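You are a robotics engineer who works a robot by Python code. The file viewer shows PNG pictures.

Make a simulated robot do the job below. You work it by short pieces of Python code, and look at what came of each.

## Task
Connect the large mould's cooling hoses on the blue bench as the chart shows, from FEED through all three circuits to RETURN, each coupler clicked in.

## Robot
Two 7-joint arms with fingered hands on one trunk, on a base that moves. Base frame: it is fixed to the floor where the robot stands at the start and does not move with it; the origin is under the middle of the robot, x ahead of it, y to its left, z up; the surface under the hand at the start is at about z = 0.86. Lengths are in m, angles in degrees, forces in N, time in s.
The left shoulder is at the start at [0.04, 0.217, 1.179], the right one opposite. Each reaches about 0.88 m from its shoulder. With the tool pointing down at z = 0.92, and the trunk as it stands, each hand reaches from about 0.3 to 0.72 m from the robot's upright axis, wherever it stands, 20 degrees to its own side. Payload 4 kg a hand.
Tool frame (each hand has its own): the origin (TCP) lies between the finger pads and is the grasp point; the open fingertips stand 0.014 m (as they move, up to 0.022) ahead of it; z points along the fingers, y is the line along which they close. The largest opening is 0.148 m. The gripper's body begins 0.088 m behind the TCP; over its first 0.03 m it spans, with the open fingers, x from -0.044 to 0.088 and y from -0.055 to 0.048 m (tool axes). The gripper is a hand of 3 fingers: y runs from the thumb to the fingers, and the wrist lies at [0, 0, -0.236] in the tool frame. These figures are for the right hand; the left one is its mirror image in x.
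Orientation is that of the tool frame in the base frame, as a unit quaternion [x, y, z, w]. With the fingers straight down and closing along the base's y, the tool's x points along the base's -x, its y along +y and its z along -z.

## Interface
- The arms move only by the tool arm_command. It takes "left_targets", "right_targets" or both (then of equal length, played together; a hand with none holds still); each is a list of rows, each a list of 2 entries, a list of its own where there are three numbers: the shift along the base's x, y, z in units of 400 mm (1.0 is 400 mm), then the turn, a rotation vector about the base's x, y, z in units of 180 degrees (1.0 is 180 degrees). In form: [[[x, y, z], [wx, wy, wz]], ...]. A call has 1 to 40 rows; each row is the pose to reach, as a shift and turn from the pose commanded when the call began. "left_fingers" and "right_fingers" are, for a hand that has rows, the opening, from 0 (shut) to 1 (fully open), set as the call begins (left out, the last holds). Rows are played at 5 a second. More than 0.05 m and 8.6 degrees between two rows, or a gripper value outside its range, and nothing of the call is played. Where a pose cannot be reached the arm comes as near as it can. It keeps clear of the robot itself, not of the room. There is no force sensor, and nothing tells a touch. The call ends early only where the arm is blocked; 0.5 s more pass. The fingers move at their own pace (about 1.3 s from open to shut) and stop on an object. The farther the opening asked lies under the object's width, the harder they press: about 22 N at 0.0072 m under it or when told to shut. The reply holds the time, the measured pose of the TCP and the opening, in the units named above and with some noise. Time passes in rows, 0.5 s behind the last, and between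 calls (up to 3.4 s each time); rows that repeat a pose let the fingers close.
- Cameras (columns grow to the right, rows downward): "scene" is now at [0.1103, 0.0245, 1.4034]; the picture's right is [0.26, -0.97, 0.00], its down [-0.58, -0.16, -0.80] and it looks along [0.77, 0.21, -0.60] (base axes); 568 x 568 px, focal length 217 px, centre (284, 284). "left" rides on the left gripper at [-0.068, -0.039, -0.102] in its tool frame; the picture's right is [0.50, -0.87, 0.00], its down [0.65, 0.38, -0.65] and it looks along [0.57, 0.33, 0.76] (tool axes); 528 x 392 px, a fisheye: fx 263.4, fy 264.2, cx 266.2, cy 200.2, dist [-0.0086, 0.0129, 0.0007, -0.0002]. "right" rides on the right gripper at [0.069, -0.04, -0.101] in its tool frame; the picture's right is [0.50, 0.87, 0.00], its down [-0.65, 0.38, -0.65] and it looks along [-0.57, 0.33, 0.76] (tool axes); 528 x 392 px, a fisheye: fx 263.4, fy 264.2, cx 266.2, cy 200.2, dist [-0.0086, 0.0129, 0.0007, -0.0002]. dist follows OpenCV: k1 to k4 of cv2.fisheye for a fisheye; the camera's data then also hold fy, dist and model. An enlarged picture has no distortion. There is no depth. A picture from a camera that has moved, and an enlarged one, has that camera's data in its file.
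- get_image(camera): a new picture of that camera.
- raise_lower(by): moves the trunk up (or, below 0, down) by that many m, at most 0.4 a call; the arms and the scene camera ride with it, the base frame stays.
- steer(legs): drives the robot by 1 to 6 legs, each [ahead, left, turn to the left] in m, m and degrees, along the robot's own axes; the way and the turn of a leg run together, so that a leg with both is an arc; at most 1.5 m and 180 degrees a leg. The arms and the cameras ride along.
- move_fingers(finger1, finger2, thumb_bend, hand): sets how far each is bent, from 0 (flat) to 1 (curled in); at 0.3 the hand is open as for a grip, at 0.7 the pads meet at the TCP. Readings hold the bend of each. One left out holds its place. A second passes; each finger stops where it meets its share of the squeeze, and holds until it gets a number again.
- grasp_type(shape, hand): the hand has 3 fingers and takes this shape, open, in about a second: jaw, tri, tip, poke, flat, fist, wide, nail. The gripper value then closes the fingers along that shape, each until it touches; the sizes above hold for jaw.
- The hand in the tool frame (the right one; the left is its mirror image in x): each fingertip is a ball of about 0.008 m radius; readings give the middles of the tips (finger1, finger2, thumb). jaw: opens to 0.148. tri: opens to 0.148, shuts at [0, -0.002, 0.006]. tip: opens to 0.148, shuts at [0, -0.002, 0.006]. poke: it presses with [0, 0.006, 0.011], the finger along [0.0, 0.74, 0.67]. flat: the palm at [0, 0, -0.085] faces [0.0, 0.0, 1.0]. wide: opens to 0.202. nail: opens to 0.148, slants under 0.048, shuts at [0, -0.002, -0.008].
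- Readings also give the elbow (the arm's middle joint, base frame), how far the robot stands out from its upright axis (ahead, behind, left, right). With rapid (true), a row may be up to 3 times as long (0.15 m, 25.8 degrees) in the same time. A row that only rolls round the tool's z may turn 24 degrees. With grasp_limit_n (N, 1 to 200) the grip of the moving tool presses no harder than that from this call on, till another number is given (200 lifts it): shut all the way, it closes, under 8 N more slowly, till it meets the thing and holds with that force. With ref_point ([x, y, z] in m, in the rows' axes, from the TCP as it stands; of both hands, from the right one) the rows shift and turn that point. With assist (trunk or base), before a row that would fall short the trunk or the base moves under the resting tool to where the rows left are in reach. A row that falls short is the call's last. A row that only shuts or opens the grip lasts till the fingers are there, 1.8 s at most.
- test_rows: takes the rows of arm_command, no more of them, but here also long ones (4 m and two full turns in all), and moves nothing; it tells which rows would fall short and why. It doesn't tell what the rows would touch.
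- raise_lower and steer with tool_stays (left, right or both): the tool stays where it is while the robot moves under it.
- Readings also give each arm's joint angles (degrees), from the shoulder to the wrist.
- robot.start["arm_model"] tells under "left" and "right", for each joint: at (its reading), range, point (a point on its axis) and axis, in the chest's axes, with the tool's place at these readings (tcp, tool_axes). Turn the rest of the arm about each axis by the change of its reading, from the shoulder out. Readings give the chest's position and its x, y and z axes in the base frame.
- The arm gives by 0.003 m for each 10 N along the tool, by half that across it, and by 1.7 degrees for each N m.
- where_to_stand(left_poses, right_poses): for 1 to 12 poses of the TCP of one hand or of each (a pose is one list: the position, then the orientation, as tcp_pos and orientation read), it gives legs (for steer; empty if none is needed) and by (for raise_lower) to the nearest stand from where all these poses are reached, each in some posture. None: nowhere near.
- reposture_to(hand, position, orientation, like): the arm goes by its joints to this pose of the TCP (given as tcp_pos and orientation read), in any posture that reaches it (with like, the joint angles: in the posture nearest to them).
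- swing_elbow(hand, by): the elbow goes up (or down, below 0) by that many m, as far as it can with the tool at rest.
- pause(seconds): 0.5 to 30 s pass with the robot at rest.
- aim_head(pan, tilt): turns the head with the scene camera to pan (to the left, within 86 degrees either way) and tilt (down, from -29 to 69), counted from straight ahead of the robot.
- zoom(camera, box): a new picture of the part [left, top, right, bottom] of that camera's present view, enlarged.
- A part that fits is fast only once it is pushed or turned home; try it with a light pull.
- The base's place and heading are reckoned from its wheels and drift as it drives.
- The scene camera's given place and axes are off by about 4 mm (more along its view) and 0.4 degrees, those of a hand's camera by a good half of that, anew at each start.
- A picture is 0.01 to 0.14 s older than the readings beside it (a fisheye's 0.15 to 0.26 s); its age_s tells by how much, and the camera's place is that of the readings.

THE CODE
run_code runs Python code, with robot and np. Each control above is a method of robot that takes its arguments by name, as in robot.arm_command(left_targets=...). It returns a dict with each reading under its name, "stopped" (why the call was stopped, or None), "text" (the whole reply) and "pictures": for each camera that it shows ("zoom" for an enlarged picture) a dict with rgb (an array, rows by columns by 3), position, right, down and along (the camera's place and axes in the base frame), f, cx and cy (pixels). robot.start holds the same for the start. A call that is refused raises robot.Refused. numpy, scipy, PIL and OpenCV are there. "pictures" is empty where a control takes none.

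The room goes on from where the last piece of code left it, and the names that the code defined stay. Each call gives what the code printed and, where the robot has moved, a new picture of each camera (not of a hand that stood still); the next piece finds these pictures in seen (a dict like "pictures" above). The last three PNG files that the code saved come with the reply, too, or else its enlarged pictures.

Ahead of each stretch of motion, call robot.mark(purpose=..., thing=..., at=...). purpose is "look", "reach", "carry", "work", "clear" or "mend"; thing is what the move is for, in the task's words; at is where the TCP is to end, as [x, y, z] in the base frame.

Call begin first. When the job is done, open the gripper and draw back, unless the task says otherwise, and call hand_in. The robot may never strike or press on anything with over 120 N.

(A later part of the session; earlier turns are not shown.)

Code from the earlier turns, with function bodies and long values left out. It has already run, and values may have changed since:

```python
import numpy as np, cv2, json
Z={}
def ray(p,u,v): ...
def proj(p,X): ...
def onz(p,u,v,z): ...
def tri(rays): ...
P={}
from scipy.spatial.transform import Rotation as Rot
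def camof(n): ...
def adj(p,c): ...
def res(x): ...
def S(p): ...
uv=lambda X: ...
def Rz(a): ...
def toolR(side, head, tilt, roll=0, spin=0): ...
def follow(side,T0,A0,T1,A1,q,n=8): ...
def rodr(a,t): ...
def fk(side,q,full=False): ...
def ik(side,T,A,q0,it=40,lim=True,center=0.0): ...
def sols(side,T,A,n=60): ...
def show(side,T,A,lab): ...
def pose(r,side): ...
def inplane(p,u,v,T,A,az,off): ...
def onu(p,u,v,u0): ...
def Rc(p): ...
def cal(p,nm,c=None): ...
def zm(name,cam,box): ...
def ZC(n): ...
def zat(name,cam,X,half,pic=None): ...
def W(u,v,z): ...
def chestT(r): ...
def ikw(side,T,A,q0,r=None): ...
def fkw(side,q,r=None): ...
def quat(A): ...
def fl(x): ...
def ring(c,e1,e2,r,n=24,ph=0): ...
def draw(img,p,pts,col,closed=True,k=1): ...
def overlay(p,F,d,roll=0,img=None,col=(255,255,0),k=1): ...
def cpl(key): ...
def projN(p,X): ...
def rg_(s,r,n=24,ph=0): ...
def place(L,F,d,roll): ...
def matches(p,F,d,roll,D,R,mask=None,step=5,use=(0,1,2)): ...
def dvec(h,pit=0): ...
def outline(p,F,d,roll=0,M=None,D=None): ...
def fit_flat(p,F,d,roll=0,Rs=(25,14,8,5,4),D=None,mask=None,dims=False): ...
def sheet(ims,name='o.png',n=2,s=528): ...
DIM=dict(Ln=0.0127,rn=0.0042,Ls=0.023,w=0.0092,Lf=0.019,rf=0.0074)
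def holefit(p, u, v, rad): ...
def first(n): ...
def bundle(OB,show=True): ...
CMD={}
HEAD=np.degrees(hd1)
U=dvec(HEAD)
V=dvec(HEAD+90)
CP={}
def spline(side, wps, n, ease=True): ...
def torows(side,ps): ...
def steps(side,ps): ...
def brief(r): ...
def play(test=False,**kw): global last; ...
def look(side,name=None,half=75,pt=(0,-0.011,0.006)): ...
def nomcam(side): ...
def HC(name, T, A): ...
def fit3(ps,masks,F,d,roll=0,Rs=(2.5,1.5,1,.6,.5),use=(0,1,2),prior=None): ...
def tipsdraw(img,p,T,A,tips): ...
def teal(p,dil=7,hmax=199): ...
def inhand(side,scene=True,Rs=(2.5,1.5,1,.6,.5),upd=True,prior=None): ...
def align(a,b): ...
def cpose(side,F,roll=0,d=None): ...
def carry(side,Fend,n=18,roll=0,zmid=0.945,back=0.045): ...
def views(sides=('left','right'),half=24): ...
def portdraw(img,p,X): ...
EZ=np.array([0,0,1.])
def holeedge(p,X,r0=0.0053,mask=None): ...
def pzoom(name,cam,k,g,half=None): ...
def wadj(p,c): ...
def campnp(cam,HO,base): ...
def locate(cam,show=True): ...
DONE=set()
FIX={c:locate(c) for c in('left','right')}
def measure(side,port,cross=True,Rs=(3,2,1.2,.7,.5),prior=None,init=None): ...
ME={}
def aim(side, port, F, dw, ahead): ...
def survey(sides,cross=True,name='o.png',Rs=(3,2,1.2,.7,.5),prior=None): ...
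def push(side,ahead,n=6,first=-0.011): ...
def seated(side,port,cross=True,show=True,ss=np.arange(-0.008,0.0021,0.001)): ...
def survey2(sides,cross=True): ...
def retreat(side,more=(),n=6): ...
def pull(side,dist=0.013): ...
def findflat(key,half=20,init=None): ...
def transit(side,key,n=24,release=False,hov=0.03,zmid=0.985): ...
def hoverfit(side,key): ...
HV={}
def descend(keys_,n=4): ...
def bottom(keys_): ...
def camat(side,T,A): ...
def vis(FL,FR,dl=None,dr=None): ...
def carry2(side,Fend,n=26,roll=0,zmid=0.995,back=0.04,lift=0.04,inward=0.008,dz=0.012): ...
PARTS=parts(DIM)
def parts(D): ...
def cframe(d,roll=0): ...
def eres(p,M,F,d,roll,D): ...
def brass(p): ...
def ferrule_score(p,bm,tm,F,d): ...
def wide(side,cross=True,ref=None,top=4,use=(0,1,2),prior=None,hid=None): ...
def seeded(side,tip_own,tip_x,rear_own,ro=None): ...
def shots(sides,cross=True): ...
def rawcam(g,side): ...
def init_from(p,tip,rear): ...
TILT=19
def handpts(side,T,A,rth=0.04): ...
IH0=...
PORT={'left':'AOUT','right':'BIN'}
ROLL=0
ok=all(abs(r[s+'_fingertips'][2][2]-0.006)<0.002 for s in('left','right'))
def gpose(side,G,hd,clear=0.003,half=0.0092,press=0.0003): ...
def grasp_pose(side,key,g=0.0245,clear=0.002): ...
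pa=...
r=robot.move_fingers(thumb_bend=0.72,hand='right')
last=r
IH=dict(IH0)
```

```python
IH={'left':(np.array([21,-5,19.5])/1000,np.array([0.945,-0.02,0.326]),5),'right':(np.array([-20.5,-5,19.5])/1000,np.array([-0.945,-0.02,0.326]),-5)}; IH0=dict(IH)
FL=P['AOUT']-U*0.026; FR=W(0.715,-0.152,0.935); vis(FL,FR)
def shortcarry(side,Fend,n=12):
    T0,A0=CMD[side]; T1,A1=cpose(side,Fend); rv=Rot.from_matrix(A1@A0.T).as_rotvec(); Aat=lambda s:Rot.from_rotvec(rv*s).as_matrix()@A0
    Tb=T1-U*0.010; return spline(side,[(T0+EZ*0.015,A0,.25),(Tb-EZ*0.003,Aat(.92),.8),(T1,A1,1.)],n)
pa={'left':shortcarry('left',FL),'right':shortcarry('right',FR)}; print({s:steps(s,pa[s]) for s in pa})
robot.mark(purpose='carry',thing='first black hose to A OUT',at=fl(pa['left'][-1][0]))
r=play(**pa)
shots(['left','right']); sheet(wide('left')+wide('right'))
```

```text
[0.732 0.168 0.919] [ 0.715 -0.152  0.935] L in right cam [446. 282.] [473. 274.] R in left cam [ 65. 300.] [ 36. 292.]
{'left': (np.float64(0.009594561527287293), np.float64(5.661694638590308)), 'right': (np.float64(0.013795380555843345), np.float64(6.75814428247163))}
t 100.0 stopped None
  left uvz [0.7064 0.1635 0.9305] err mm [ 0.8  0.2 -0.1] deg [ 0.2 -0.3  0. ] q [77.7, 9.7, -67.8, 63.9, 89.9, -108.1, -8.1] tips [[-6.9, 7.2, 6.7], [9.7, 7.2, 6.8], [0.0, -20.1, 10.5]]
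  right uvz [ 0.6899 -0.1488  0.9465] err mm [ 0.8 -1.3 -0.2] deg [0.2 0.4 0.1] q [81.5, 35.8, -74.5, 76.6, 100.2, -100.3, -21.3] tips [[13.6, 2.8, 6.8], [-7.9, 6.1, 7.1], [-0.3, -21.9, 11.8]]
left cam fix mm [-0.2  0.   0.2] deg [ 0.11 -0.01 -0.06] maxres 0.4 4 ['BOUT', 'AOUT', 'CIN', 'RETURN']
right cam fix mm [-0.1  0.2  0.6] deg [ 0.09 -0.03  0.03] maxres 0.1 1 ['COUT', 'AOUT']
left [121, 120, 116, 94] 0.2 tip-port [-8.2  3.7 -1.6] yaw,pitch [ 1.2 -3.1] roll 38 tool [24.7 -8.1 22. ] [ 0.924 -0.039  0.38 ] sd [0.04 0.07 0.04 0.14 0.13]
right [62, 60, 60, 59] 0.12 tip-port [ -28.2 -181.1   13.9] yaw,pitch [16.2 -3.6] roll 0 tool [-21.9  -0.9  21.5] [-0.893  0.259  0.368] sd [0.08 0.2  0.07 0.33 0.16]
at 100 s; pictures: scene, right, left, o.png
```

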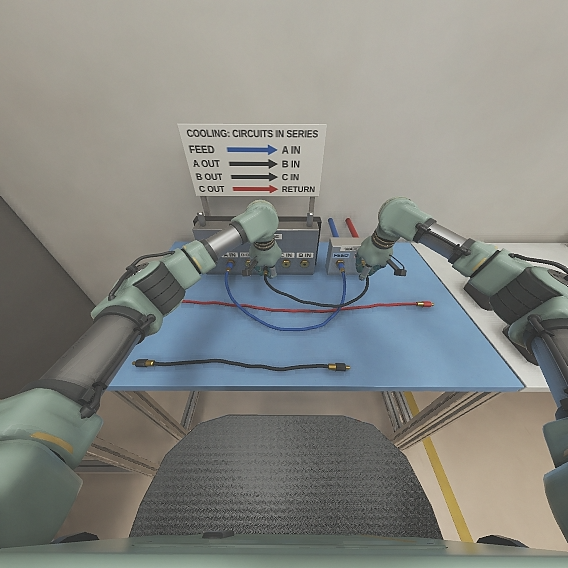

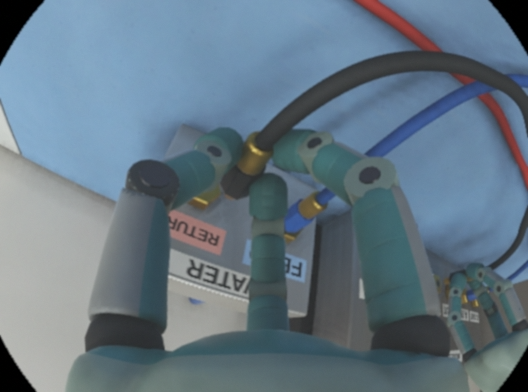

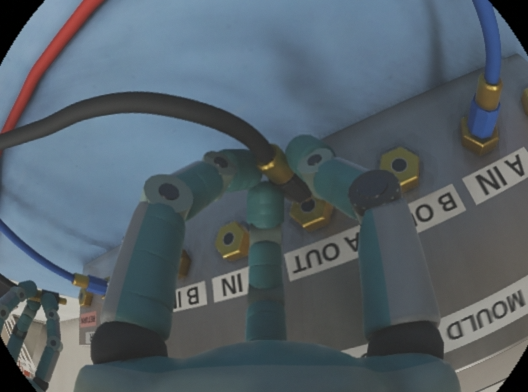

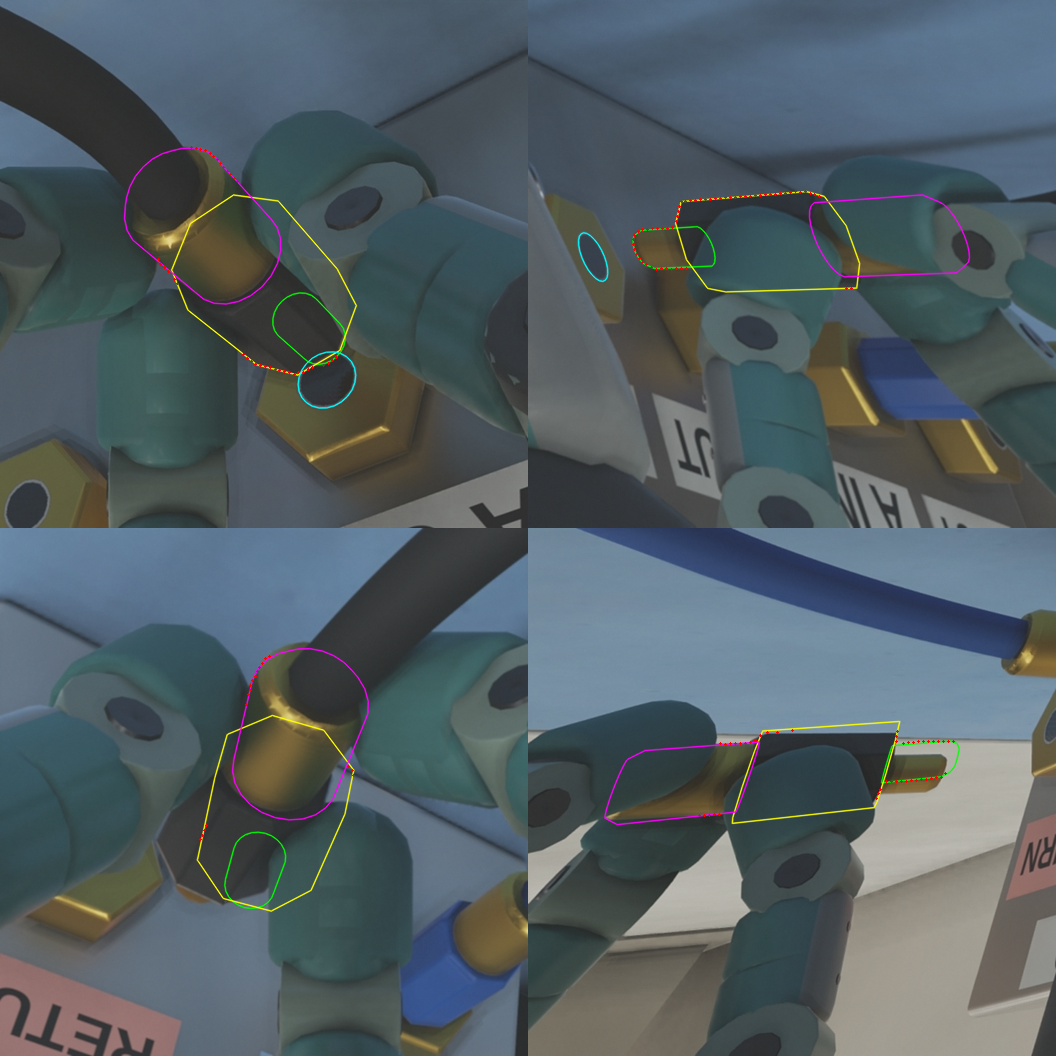

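```python
a=seeded('right',(198,362),(405,246),(312,152))
def tomouth(side,gap=0.0015,n=4):
    F,dw=ME[side]; cur=(F-P[PORT[side]])@U; e=-0.0127-gap
    a=aim(side,PORT[side],F,dw,cur+(e-cur)*0.55); b=aim(side,PORT[side],F,dw,e); return spline(side,[a+(.6,),b+(1.,)],n)
pa=tomouth('left'); robot.mark(purpose='carry',thing='first black hose to A OUT',at=fl(pa[-1][0]))
r=play(left=pa)
shots(['left']); F,dw,im=measure('left','AOUT',Rs=(2,1.2,.7,.5)); ME['left']=(F,dw); sheet(im+a)
```

```text
right [92, 110, 97] tip-port [ -26.9 -189.7   15.9] yaw,pitch [ 6.3 -0.3] roll 4 tool [-23.   -7.4  20.6] [-0.942  0.088  0.323]
t 101.4 stopped None
  left uvz [0.7114 0.1595 0.9293] err mm [-0.1 -1.  -0.5] deg [ 0.3 -0.   0.1] q [76.9, 10.1, -68.0, 65.5, 86.3, -105.4, -9.5] tips [[-6.9, 7.2, 6.7], [9.7, 7.2, 6.8], [0.0, -20.1, 10.5]]
  right uvz [ 0.6904 -0.1486  0.9465] err mm [ 1.2 -1.1 -0.2] deg [0.2 0.4 0.1] q [81.5, 35.7, -74.5, 76.5, 100.2, -100.3, -21.4] tips [[13.6, 2.8, 6.8], [-7.9, 6.1, 7.1], [-0.3, -21.9, 11.8]]
left cam fix mm [ 0.7  1.5 -0. ] deg [ 0.13 -0.02 -0.12] maxres 0.4 3 ['BOUT', 'CIN', 'RETURN']
right cam fix mm [-0.2  0.2  0.5] deg [ 0.08 -0.02  0.03] maxres 0.1 1 ['AOUT']
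left tip-port mm [-1.6  0.2 -1.1] F-port [-14.3   0.2  -0.9] yaw,pitch [-0.  -0.6] roll 37 e 0.02 sd [0.04 0.06 0.03 0.12 0.1  0.7 ] tool [24.7 -8.1 22.2] [ 0.922 -0.038  0.386]
at 101 s; pictures: scene, left, o.png
```

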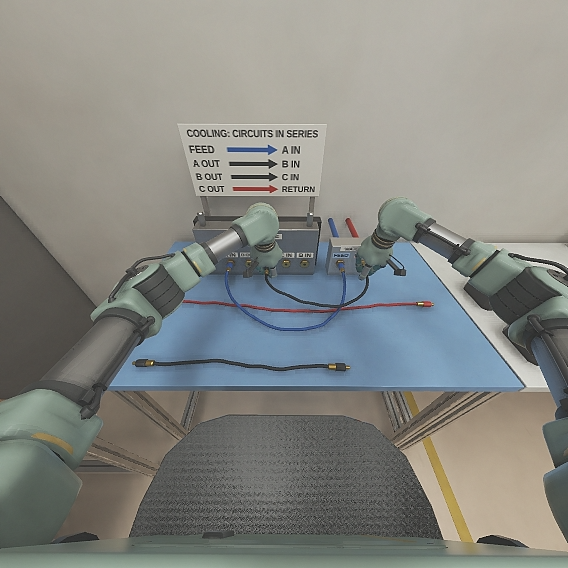

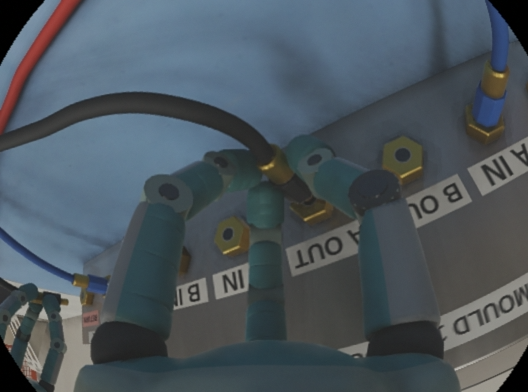

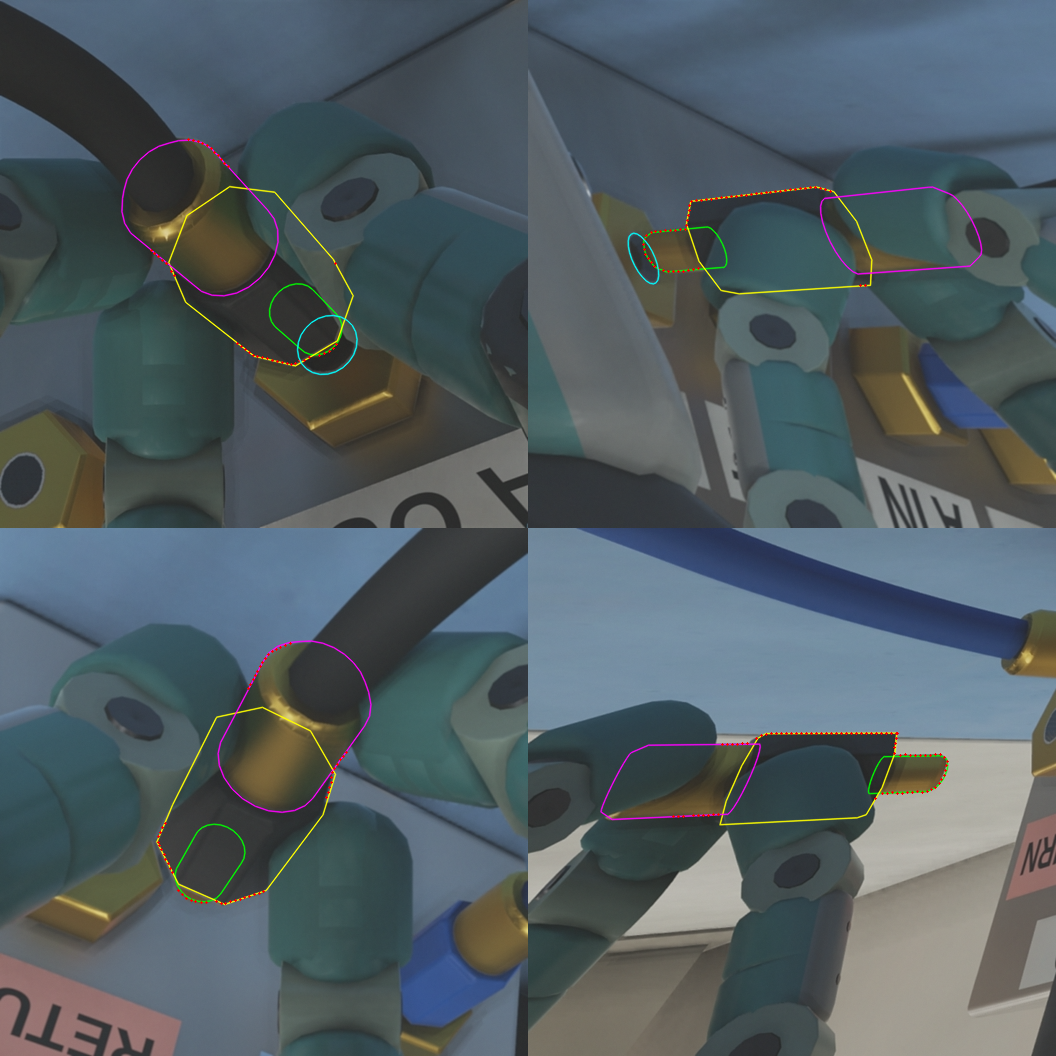

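```python
pa=push('left',0.005,n=7,first=-0.0135); pa=pa+[pa[-1]]
robot.mark(purpose='work',thing='black coupler into A OUT',at=fl(pa[-1][0]))
r=play(left=pa); DONE.add('AOUT')
survey2(['left'])
```

```text
t 103.3 stopped None
  left uvz [0.7252 0.16   0.9294] err mm [-5.5 -0.3 -1. ] deg [-0.1  0.4  0.3] q [77.4, 8.2, -67.1, 59.6, 84.4, -102.3, -14.1] tips [[-8.1, 6.6, 6.1], [9.0, 7.7, 6.7], [0.0, -20.1, 10.5]]
  right uvz [ 0.6888 -0.1477  0.9466] err mm [-0.4 -0.2 -0.1] deg [0.2 0.4 0.2] q [81.4, 35.4, -74.5, 75.9, 100.1, -100.1, -21.7] tips [[13.6, 2.8, 6.8], [-7.9, 6.1, 7.1], [-0.3, -21.9, 11.8]]
left cam fix mm [0.9 2.1 0.9] deg [ 0.17 -0.06 -0.1 ] maxres 0.2 3 ['BOUT', 'CIN', 'RETURN']
right cam fix mm [0.2 0.  0.6] deg [ 0.11 -0.05 -0.03] maxres 0.1 1 ['BOUT']
left AOUT F-port [ 2.5  0.1 -0.2] yaw,pitch [-0.4 -0.5] inl [(37, -9.9), (42, -5.2), (50, -2.3), (52, -2.2), (46, 0.3), (53, 2.5)] tool [27.2 -6.9 23.6]
at 103 s; pictures: scene, left, o.png
```

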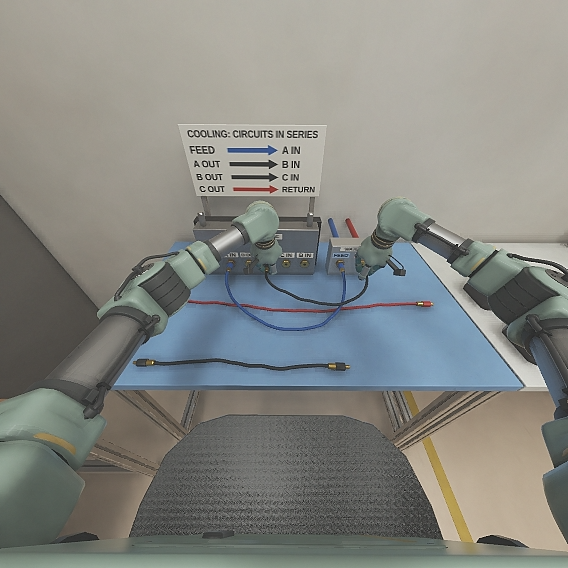

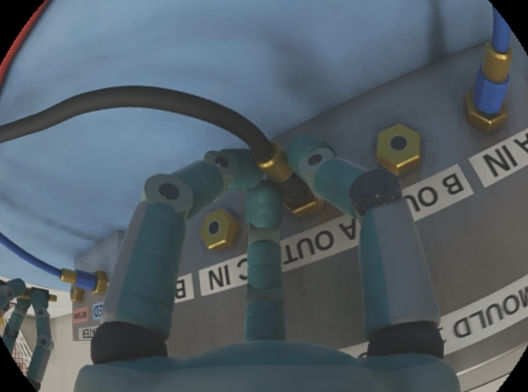

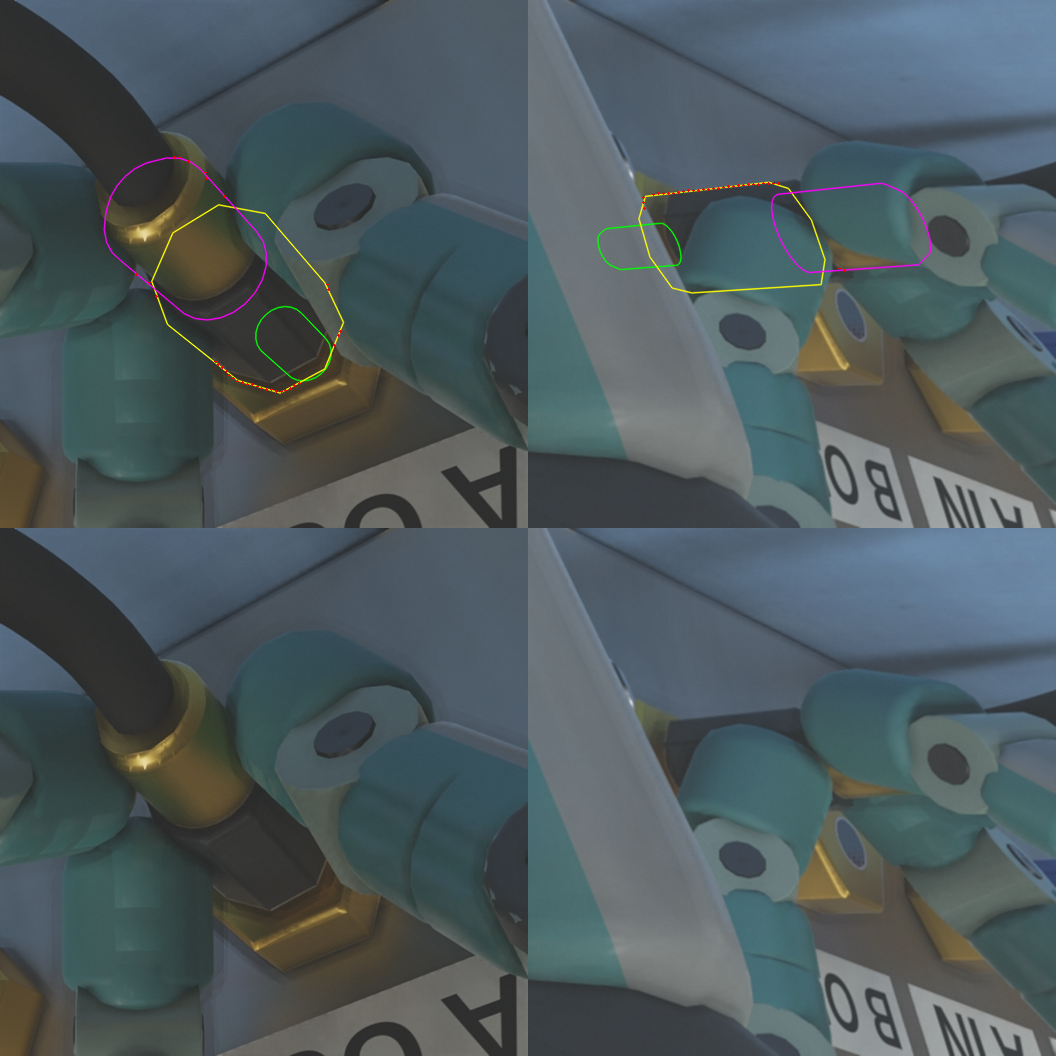

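```python
def seated(side,port,cross=True,show=True,ss=np.arange(-0.008,0.0021,0.001)):
    oth='right' if side=='left' else 'left'; T,A=pose(last,side)
    ps=[wadj(HC(side[0]+'_cur',T,A),FIX[side])]+([wadj(HC('x_'+side,*pose(last,oth)),FIX[oth])] if cross else [])
    mk=[teal(p) for p in ps]; best=[]; bm=brass(ps[0])
    for s in ss[::2]:
        (F,dw,ro),Ms,e,sd=fit3(ps,mk,P[port]+U*s,U,IH[side][2],(1.2,.7,.5),use=(1,2),prior=np.array([.3,1,1,.3,.3,.03]))
        r_=np.concatenate([eres(p,M,F,dw,ro,DIM) for p,M in zip(ps,Ms) if len(M)]); best.append(((np.abs(r_)<1).sum()+100*ferrule_score(ps[0],bm,mk[0],F,dw),F,dw,ro,Ms))
    n,F,dw,ro,Ms=max(best,key=lambda b:b[0]); Te=T+FIX[side][:3]; IH[side]=(A.T@(F-Te),A.T@dw,ro); ME[side]=(F,dw)
    print(side,port,'F-port',(uv(F-P[port])*1000).round(1),'yaw,pitch',np.degrees(uv(dw)[1:]).round(1),'inl',[(int(b[0]),round(float((b[1]-P[port])@U*1000),1)) for b in best],'tool',(IH[side][0]*1000).round(1))
    return [outline(p,F,dw,ro,M) for p,M in zip(ps,Ms)]+[p['rgb'] for p in ps]
seated('left','AOUT')
T0,A0=CMD['left']
r=play(left=[(T0+U*0.003,A0),(T0+U*0.0055,A0),(T0+U*0.0055,A0),(T0+U*0.0055,A0)])
survey2(['left'])
```

```text
left AOUT F-port [-2.3  0.  -0.2] yaw,pitch [-1.5 -0.2] inl [(17, -9.1), (39, -5.9), (78, -2.3), (71, -2.3), (64, -0.1), (68, 2.6)] tool [22.8 -6.6 21.7]
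t 104.7 stopped None
  left uvz [0.7333 0.1596 0.9311] err mm [-2.8 -0.7  0.7] deg [-0.3  0.1  0.2] q [77.8, 7.3, -66.8, 57.2, 83.7, -101.1, -16.1] tips [[-10.3, 6.7, 7.0], [7.6, 5.8, 5.3], [0.2, -22.2, 11.6]]
  right uvz [ 0.6897 -0.1488  0.9475] err mm [ 0.6 -1.3  0.8] deg [ 0.3  0.3 -0.1] q [81.4, 35.6, -74.5, 76.2, 100.1, -100.2, -21.5] tips [[13.6, 2.8, 6.8], [-7.9, 6.1, 7.1], [-0.3, -21.9, 11.8]]
left cam fix mm [ 1.1  1.6 -0.1] deg [ 0.25 -0.04 -0.02] maxres 0.2 3 ['BOUT', 'CIN', 'RETURN']
right cam fix mm [0. 0. 0.] deg [0. 0. 0.] maxres 0 0 ['COUT']
left AOUT F-port [ 0.9 -0.2 -0.2] yaw,pitch [-0.4  0.1] inl [(34, -5.9), (41, -4.5), (65, -2.0), (88, 0.2), (99, 0.9), (98, 0.9)] tool [17.5 -7.3 20.5]
at 105 s; pictures: scene, left, o.png
```

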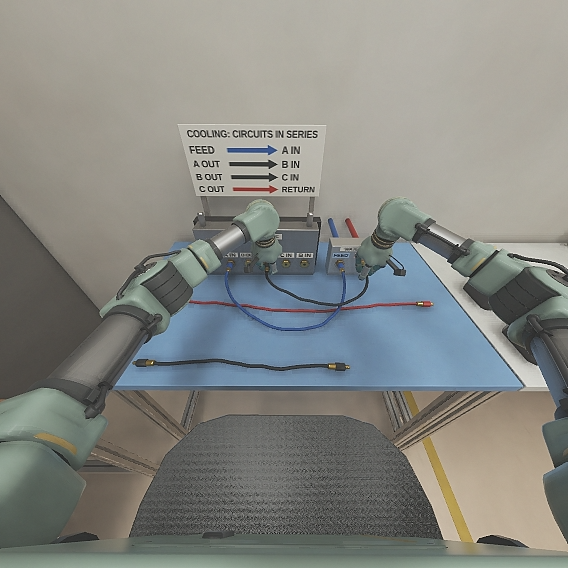

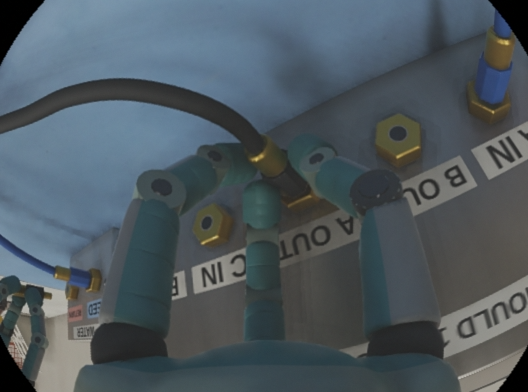

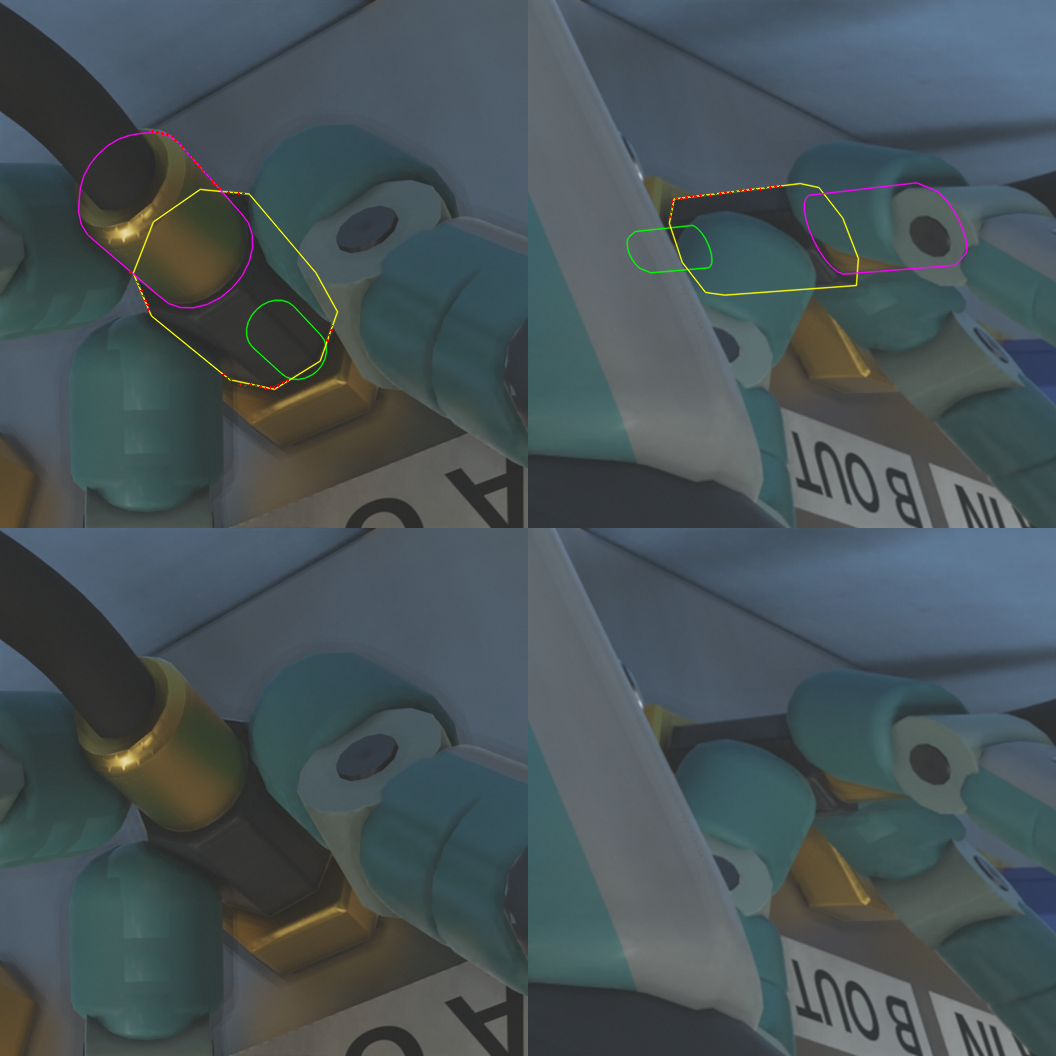

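```python
def junction(cam,port,half=26,roll=0,ss=(0,-0.002),off=(0,0,0)):
    zat('j',cam,P[port]-U*0.003+np.array(off),half); p=wadj(HC('j',*pose(last,cam)),FIX[cam]) if cam!='scene' else ZC('j')
    raw=np.clip((p['rgb']/255.)**0.65*270,0,255).astype(np.uint8); im=np.ascontiguousarray(raw.copy())
    for s,col in zip(ss,[(0,255,0),(255,0,0),(255,255,0)]):
        draw(im,p,list(place(PARTS[1][:8],P[port]+U*s,U,roll)),col)
    a=np.arange(6)*np.pi/3; draw(im,p,[P[port]+0.0165*(np.cos(x)*V+np.sin(x)*EZ) for x in a],(0,255,255))
    return [raw,im]
sheet(junction('left','AOUT',roll=IH['left'][2])+junction('right','AOUT',half=12,roll=IH['left'][2]))
```

```text
at 105 s; pictures: o.png
```

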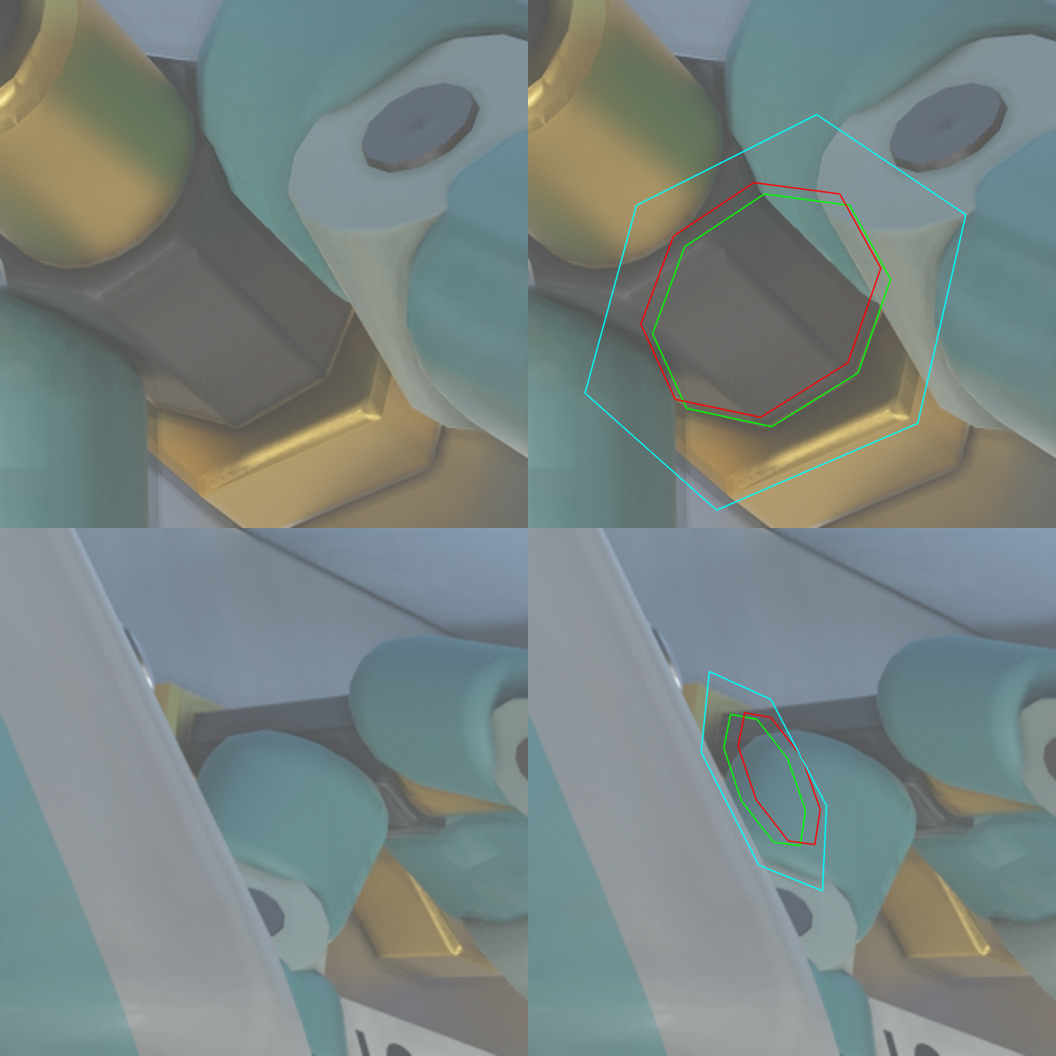

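```python
r=pull('left',0.009); FIX['left']=locate('left'); FIX['right']=locate('right')
sheet(junction('left','AOUT',roll=IH['left'][2])+junction('right','AOUT',half=12,roll=IH['left'][2]))
```

```text
t 105.7 stopped None
  left uvz [0.7297 0.1594 0.9312] err mm [ 2.6 -0.9  0.8] deg [-0.2 -0.5 -0. ] q [77.3, 8.5, -67.1, 60.9, 83.6, -102.1, -13.8] tips [[-8.0, 6.4, 7.2], [10.3, 6.3, 6.2], [0.2, -22.2, 11.6]]
  right uvz [ 0.6907 -0.1502  0.9458] err mm [ 1.5 -2.6 -0.9] deg [ 0.3  0.3 -0.1] q [81.5, 35.8, -74.5, 76.8, 100.2, -100.3, -21.2] tips [[13.6, 2.8, 6.8], [-7.9, 6.1, 7.1], [-0.3, -21.9, 11.8]]
left cam fix mm [ 1.6  0.7 -0.3] deg [ 0.18 -0.02 -0.03] maxres 0.3 3 ['BOUT', 'CIN', 'RETURN']
right cam fix mm [-0.3  0.2  0.4] deg [ 0.09 -0.01  0.08] maxres 0.1 1 ['COUT']
at 106 s; pictures: scene, left, o.png
```

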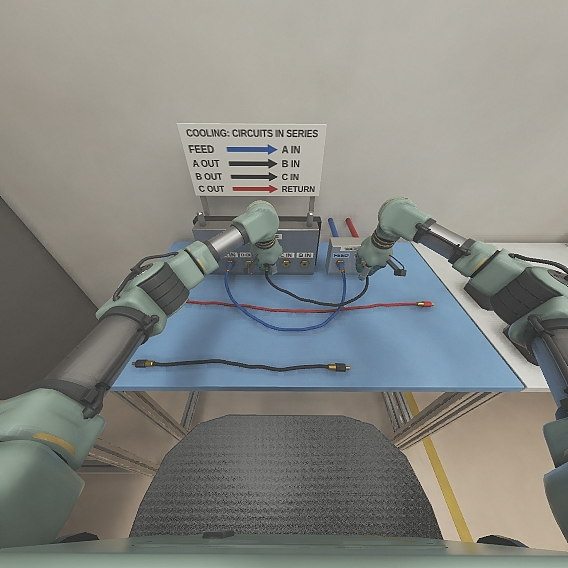

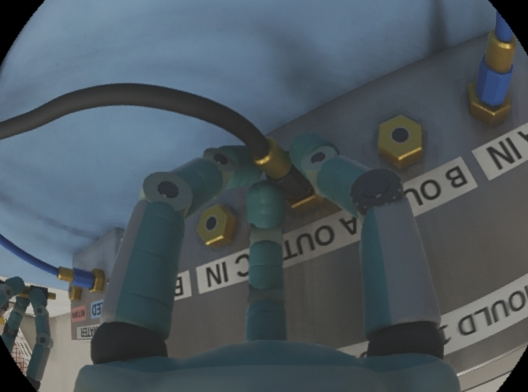

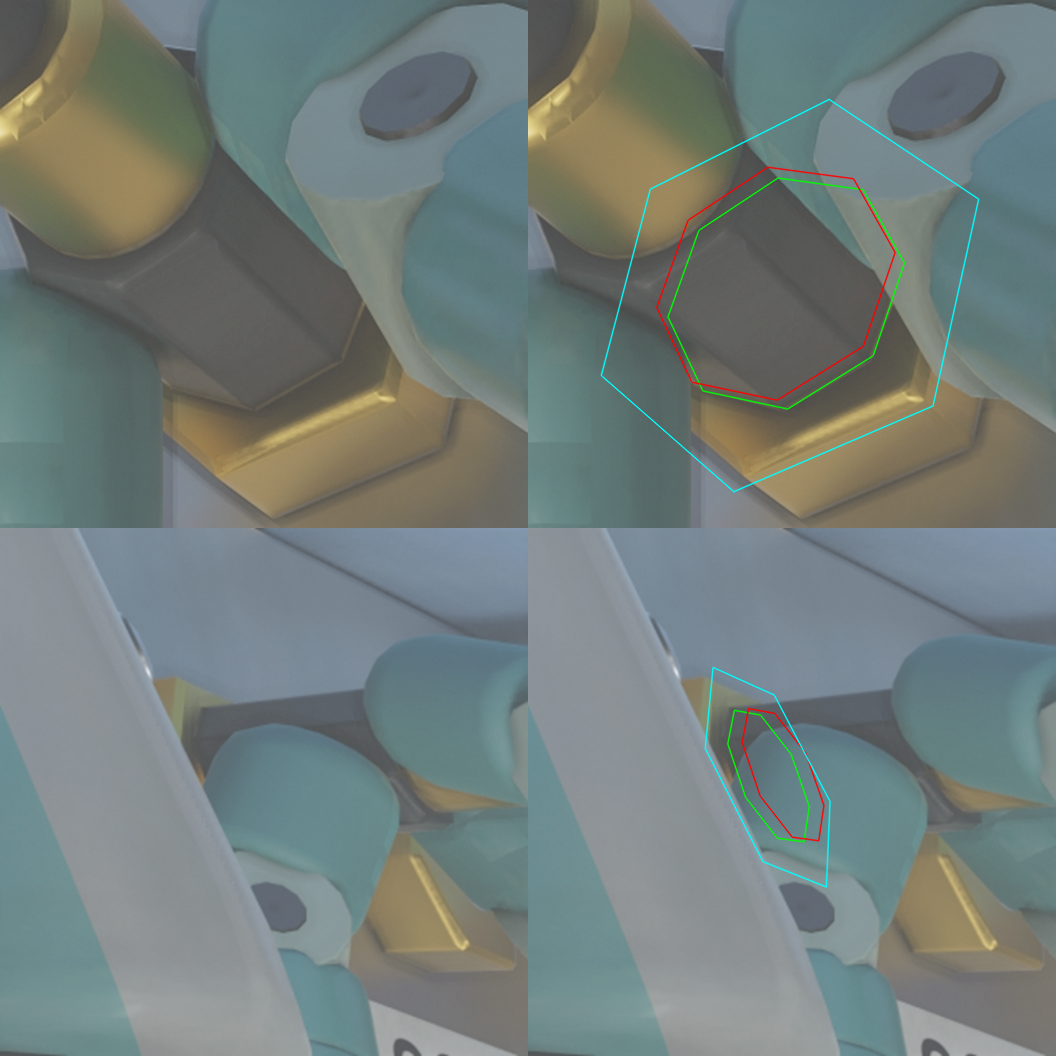

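```python
robot.mark(purpose='clear',thing='black coupler in A OUT',at=fl(CMD['left'][0]))
r=robot.move_fingers(thumb_bend=0.54,hand='left'); last=r; brief(r)
IH['left']=IH0['left']; FLw=W(0.715,0.36,0.965); FR=P['BIN']-U*0.026; vis(FLw,FR)
def leave(side,Tend,Aend,n):
    T0,A0=CMD[side]; sg=1 if side=='right' else -1
    return spline(side,[(T0+V*sg*0.006+EZ*0.002-U*0.002,A0,.10),(T0+V*sg*0.007+EZ*0.03-U*0.02,A0,.28),(T0+(Tend-T0)*0.35*[1,1,0]+EZ*0.055-U*0.035,A0,.55),(Tend,Aend,1.)],n)
def hop(side,Fend,n,zmid=0.962):
    T0,A0=CMD[side]; T1,A1=cpose(side,Fend); rv=Rot.from_matrix(A1@A0.T).as_rotvec(); Aat=lambda s:Rot.from_rotvec(rv*s).as_matrix()@A0
    dz=T1[2]-Fend[2]; a=T0+(T1-T0)*0.2-U*0.02; a[2]=zmid+dz; b=T0+(T1-T0)*0.62-U*0.03; b[2]=zmid+dz-0.005
    return spline(side,[(a,Aat(.2),.28),(b,Aat(.6),.58),(T1-U*0.018+EZ*0.004,Aat(.97),.85),(T1,A1,1.)],n)
pa={'left':leave('left',*cpose('left',FLw),16),'right':hop('right',FR,18)}
t=play(test=True,**pa)
if 'every row is in reach' in t['text'] and max(steps(s,pa[s])[1] for s in pa)<8.5:
    robot.mark(purpose='carry',thing='first black hose to B IN',at=fl(pa['right'][-1][0]))
    r=play(**pa)
    shots(['right']); F,dw,im=measure('right','BIN',Rs=(3,2,1.2,.7,.5)); ME['right']=(F,dw); sheet(im)
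```

```text
t 106.7 stopped None
  left uvz [0.7266 0.1575 0.9315] err mm [-0.6 -2.8  1.1] deg [-0.3 -0.1 -0.2] q [77.3, 8.5, -67.1, 60.9, 84.2, -102.4, -13.6] tips [[-8.8, 3.7, 7.0], [5.7, 4.2, 4.8], [-0.2, -49.0, 9.8]]
  right uvz [ 0.6895 -0.1496  0.9462] err mm [ 0.3 -2.  -0.5] deg [ 0.3  0.3 -0.1] q [81.5, 35.6, -74.5, 76.5, 100.1, -100.3, -21.3] tips [[13.6, 2.8, 6.8], [-7.9, 6.1, 7.1], [-0.3, -21.9, 11.8]]
[0.715 0.36  0.965] [0.732 0.036 0.919] L in right cam [495. 317.] [526. 309.] R in left cam [ 89. 264.] [ 64. 255.]
{'left': (np.float64(0.028593465385140033), np.float64(0.69290244390623)), 'right': (np.float64(0.024724539122343625), np.float64(0.6759576183162765))}
every row is in reach
left fingertips at the last pose, as now bent (base frame): [[0.617, 0.457, 0.967], [0.63, 0.459, 0.974], [0.618, 0.511, 0.967]]
right fingertips at the last pose, as now bent (base frame): [[0.676, 0.161, 0.92], [0.697, 0.165, 0.927], [0.693, 0.137, 0.921]]
t 111.5 stopped None
  left uvz [0.6901 0.3549 0.976 ] err mm [ 1.4 -0.6 -0.6] deg [-0.4  0.1 -0.3] q [78.3, 33.4, -62.3, 76.8, 100.5, -112.7, -17.8] tips [[-9.4, 5.0, 5.8], [9.1, 5.8, 6.1], [0.6, -38.4, 6.0]]
  right uvz [0.7037 0.0484 0.931 ] err mm [-0.5  2.7  0. ] deg [ 0.1  0.  -0.2] q [83.8, 10.3, -80.8, 63.0, 96.0, -100.8, -1.5] tips [[13.6, 2.8, 6.8], [-7.9, 6.1, 7.1], [-0.3, -21.9, 11.8]]
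left cam fix mm [0.9 1.6 0.5] deg [ 0.3  -0.09 -0.01] maxres 0.2 2 ['COUT', 'BIN', 'RETURN']
right cam fix mm [1.3 0.3 1.2] deg [-0.04 -0.08 -0.04] maxres 0.3 3 ['COUT', 'CIN', 'BIN']
right tip-port mm [-12.1   2.7   1.1] F-port [-24.8   2.6   1.1] yaw,pitch [ 0.3 -0.2] roll 6 e 0.04 sd [0.05 0.06 0.03 0.12 0.08 0.85] tool [-23.5  -7.6  20.7] [-0.941  0.096  0.326]
at 111 s; pictures: scene, right, left, o.png
```

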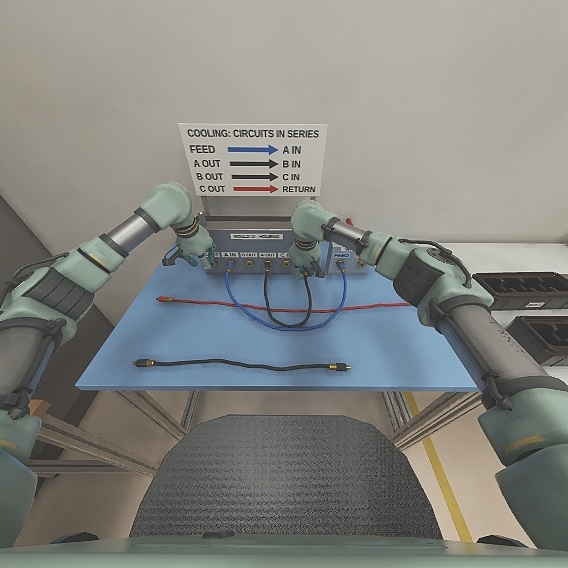

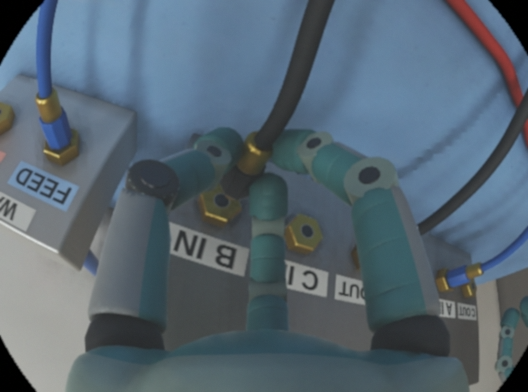

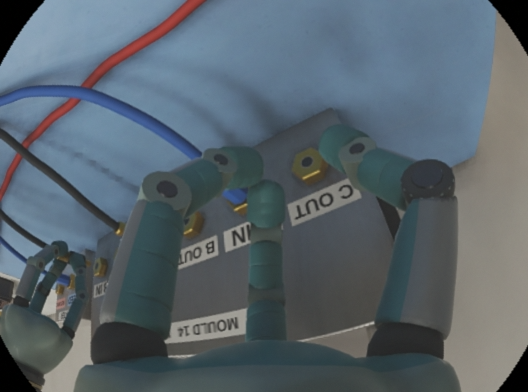

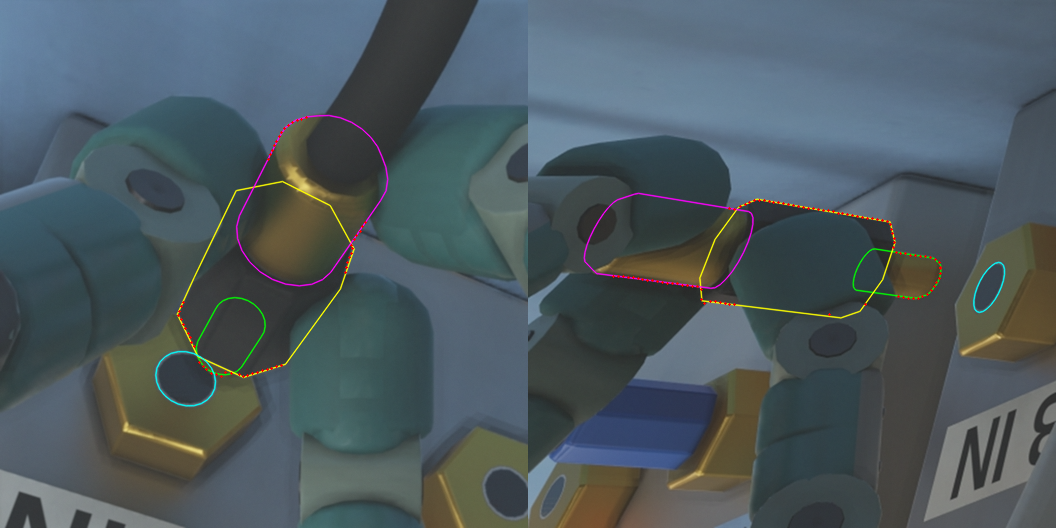

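```python
pa=tomouth('right'); r=play(right=pa)
shots(['right']); F,dw,im=measure('right','BIN',Rs=(2,1.2,.7,.5)); ME['right']=(F,dw); sheet(im)
```

```text
t 113.2 stopped None
  left uvz [0.6901 0.355  0.976 ] err mm [ 1.4 -0.6 -0.6] deg [-0.4  0.1 -0.3] q [78.3, 33.4, -62.3, 76.8, 100.5, -112.7, -17.8] tips [[-9.4, 5.0, 5.8], [9.1, 5.8, 6.1], [0.6, -38.4, 6.0]]
  right uvz [0.715  0.0436 0.9285] err mm [ 0.3  0.4 -1.2] deg [0.1 0.2 0.2] q [83.6, 9.3, -80.2, 59.2, 95.2, -99.6, -4.8] tips [[13.6, 2.8, 6.8], [-7.9, 6.1, 7.1], [-0.3, -21.9, 11.8]]
left cam fix mm [1.1 0.4 0.5] deg [ 0.31 -0.1  -0.02] maxres 0.2 2 ['COUT', 'BIN']
right cam fix mm [0.6 2.1 1.2] deg [-0.01 -0.06  0.02] maxres 0.2 2 ['COUT', 'CIN', 'BIN']
right tip-port mm [-1.8 -0.3 -1.1] F-port [-14.5  -0.4  -1.1] yaw,pitch [ 0.1 -0.3] roll 6 e 0.02 sd [0.05 0.05 0.03 0.11 0.08 0.79] tool [-23.3  -7.7  20.4] [-0.94   0.093  0.327]
at 113 s; pictures: scene, right, o.png
```

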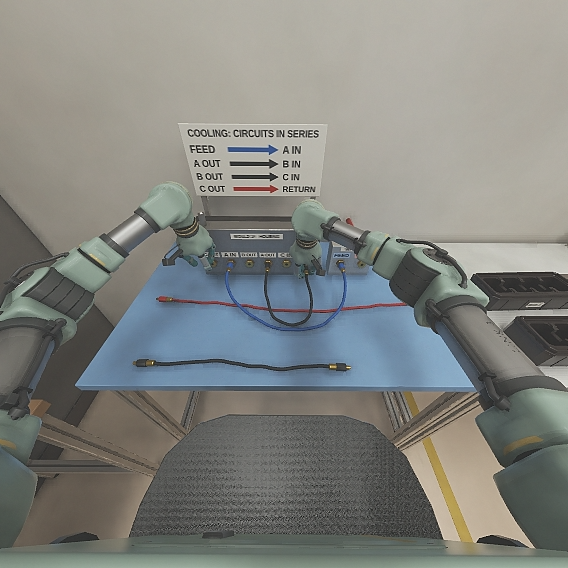

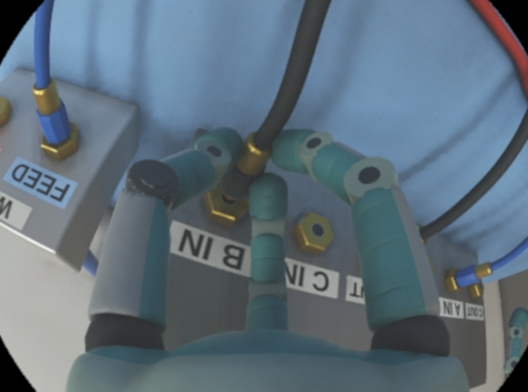

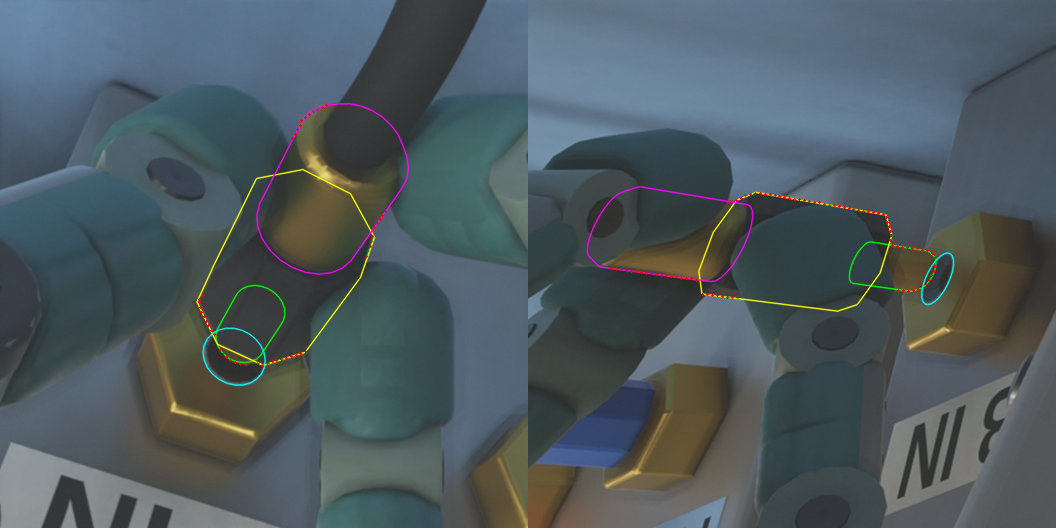

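```python
pa=push('right',0.009,n=8,first=-0.0135); pa=pa+[pa[-1]]
robot.mark(purpose='work',thing='black coupler into B IN',at=fl(pa[-1][0]))
r=play(right=pa); DONE.add('BIN')
survey2(['right']); sheet(junction('right','BIN',roll=IH['right'][2])+junction('left','BIN',half=12,roll=IH['right'][2]),'o2.png')
```

```text
t 115.2 stopped None
  left uvz [0.6885 0.3549 0.9772] err mm [-0.2 -0.6  0.6] deg [-0.4  0.  -0.3] q [78.3, 33.2, -62.3, 76.4, 100.4, -112.6, -18.0] tips [[-9.4, 5.0, 5.8], [9.1, 5.8, 6.1], [0.6, -38.4, 6.0]]
  right uvz [0.7346 0.0443 0.9303] err mm [-3.6  0.7 -0.3] deg [ 0.1  0.3 -0.2] q [83.9, 5.3, -78.8, 48.7, 93.6, -97.0, -11.9] tips [[5.8, 8.8, 5.0], [-9.2, 8.0, 6.3], [-0.5, -20.7, 10.8]]
left cam fix mm [0.7 1.4 0.6] deg [ 0.03 -0.06  0.06] maxres 0.1 1 ['COUT', 'BOUT']
right cam fix mm [0.1 0.5 0.3] deg [-0.04 -0.02 -0.02] maxres 0.2 3 ['COUT', 'BOUT', 'CIN']
right BIN F-port [-5.   0.6  0.2] yaw,pitch [ 0.9 -1.3] inl [(35, -7.1), (40, -5.0), (38, -4.5), (37, -2.3), (37, -1.1), (19, 2.8)] tool [-14.1  -6.6  17. ]
at 115 s; pictures: scene, right, o.png, o2.png
```

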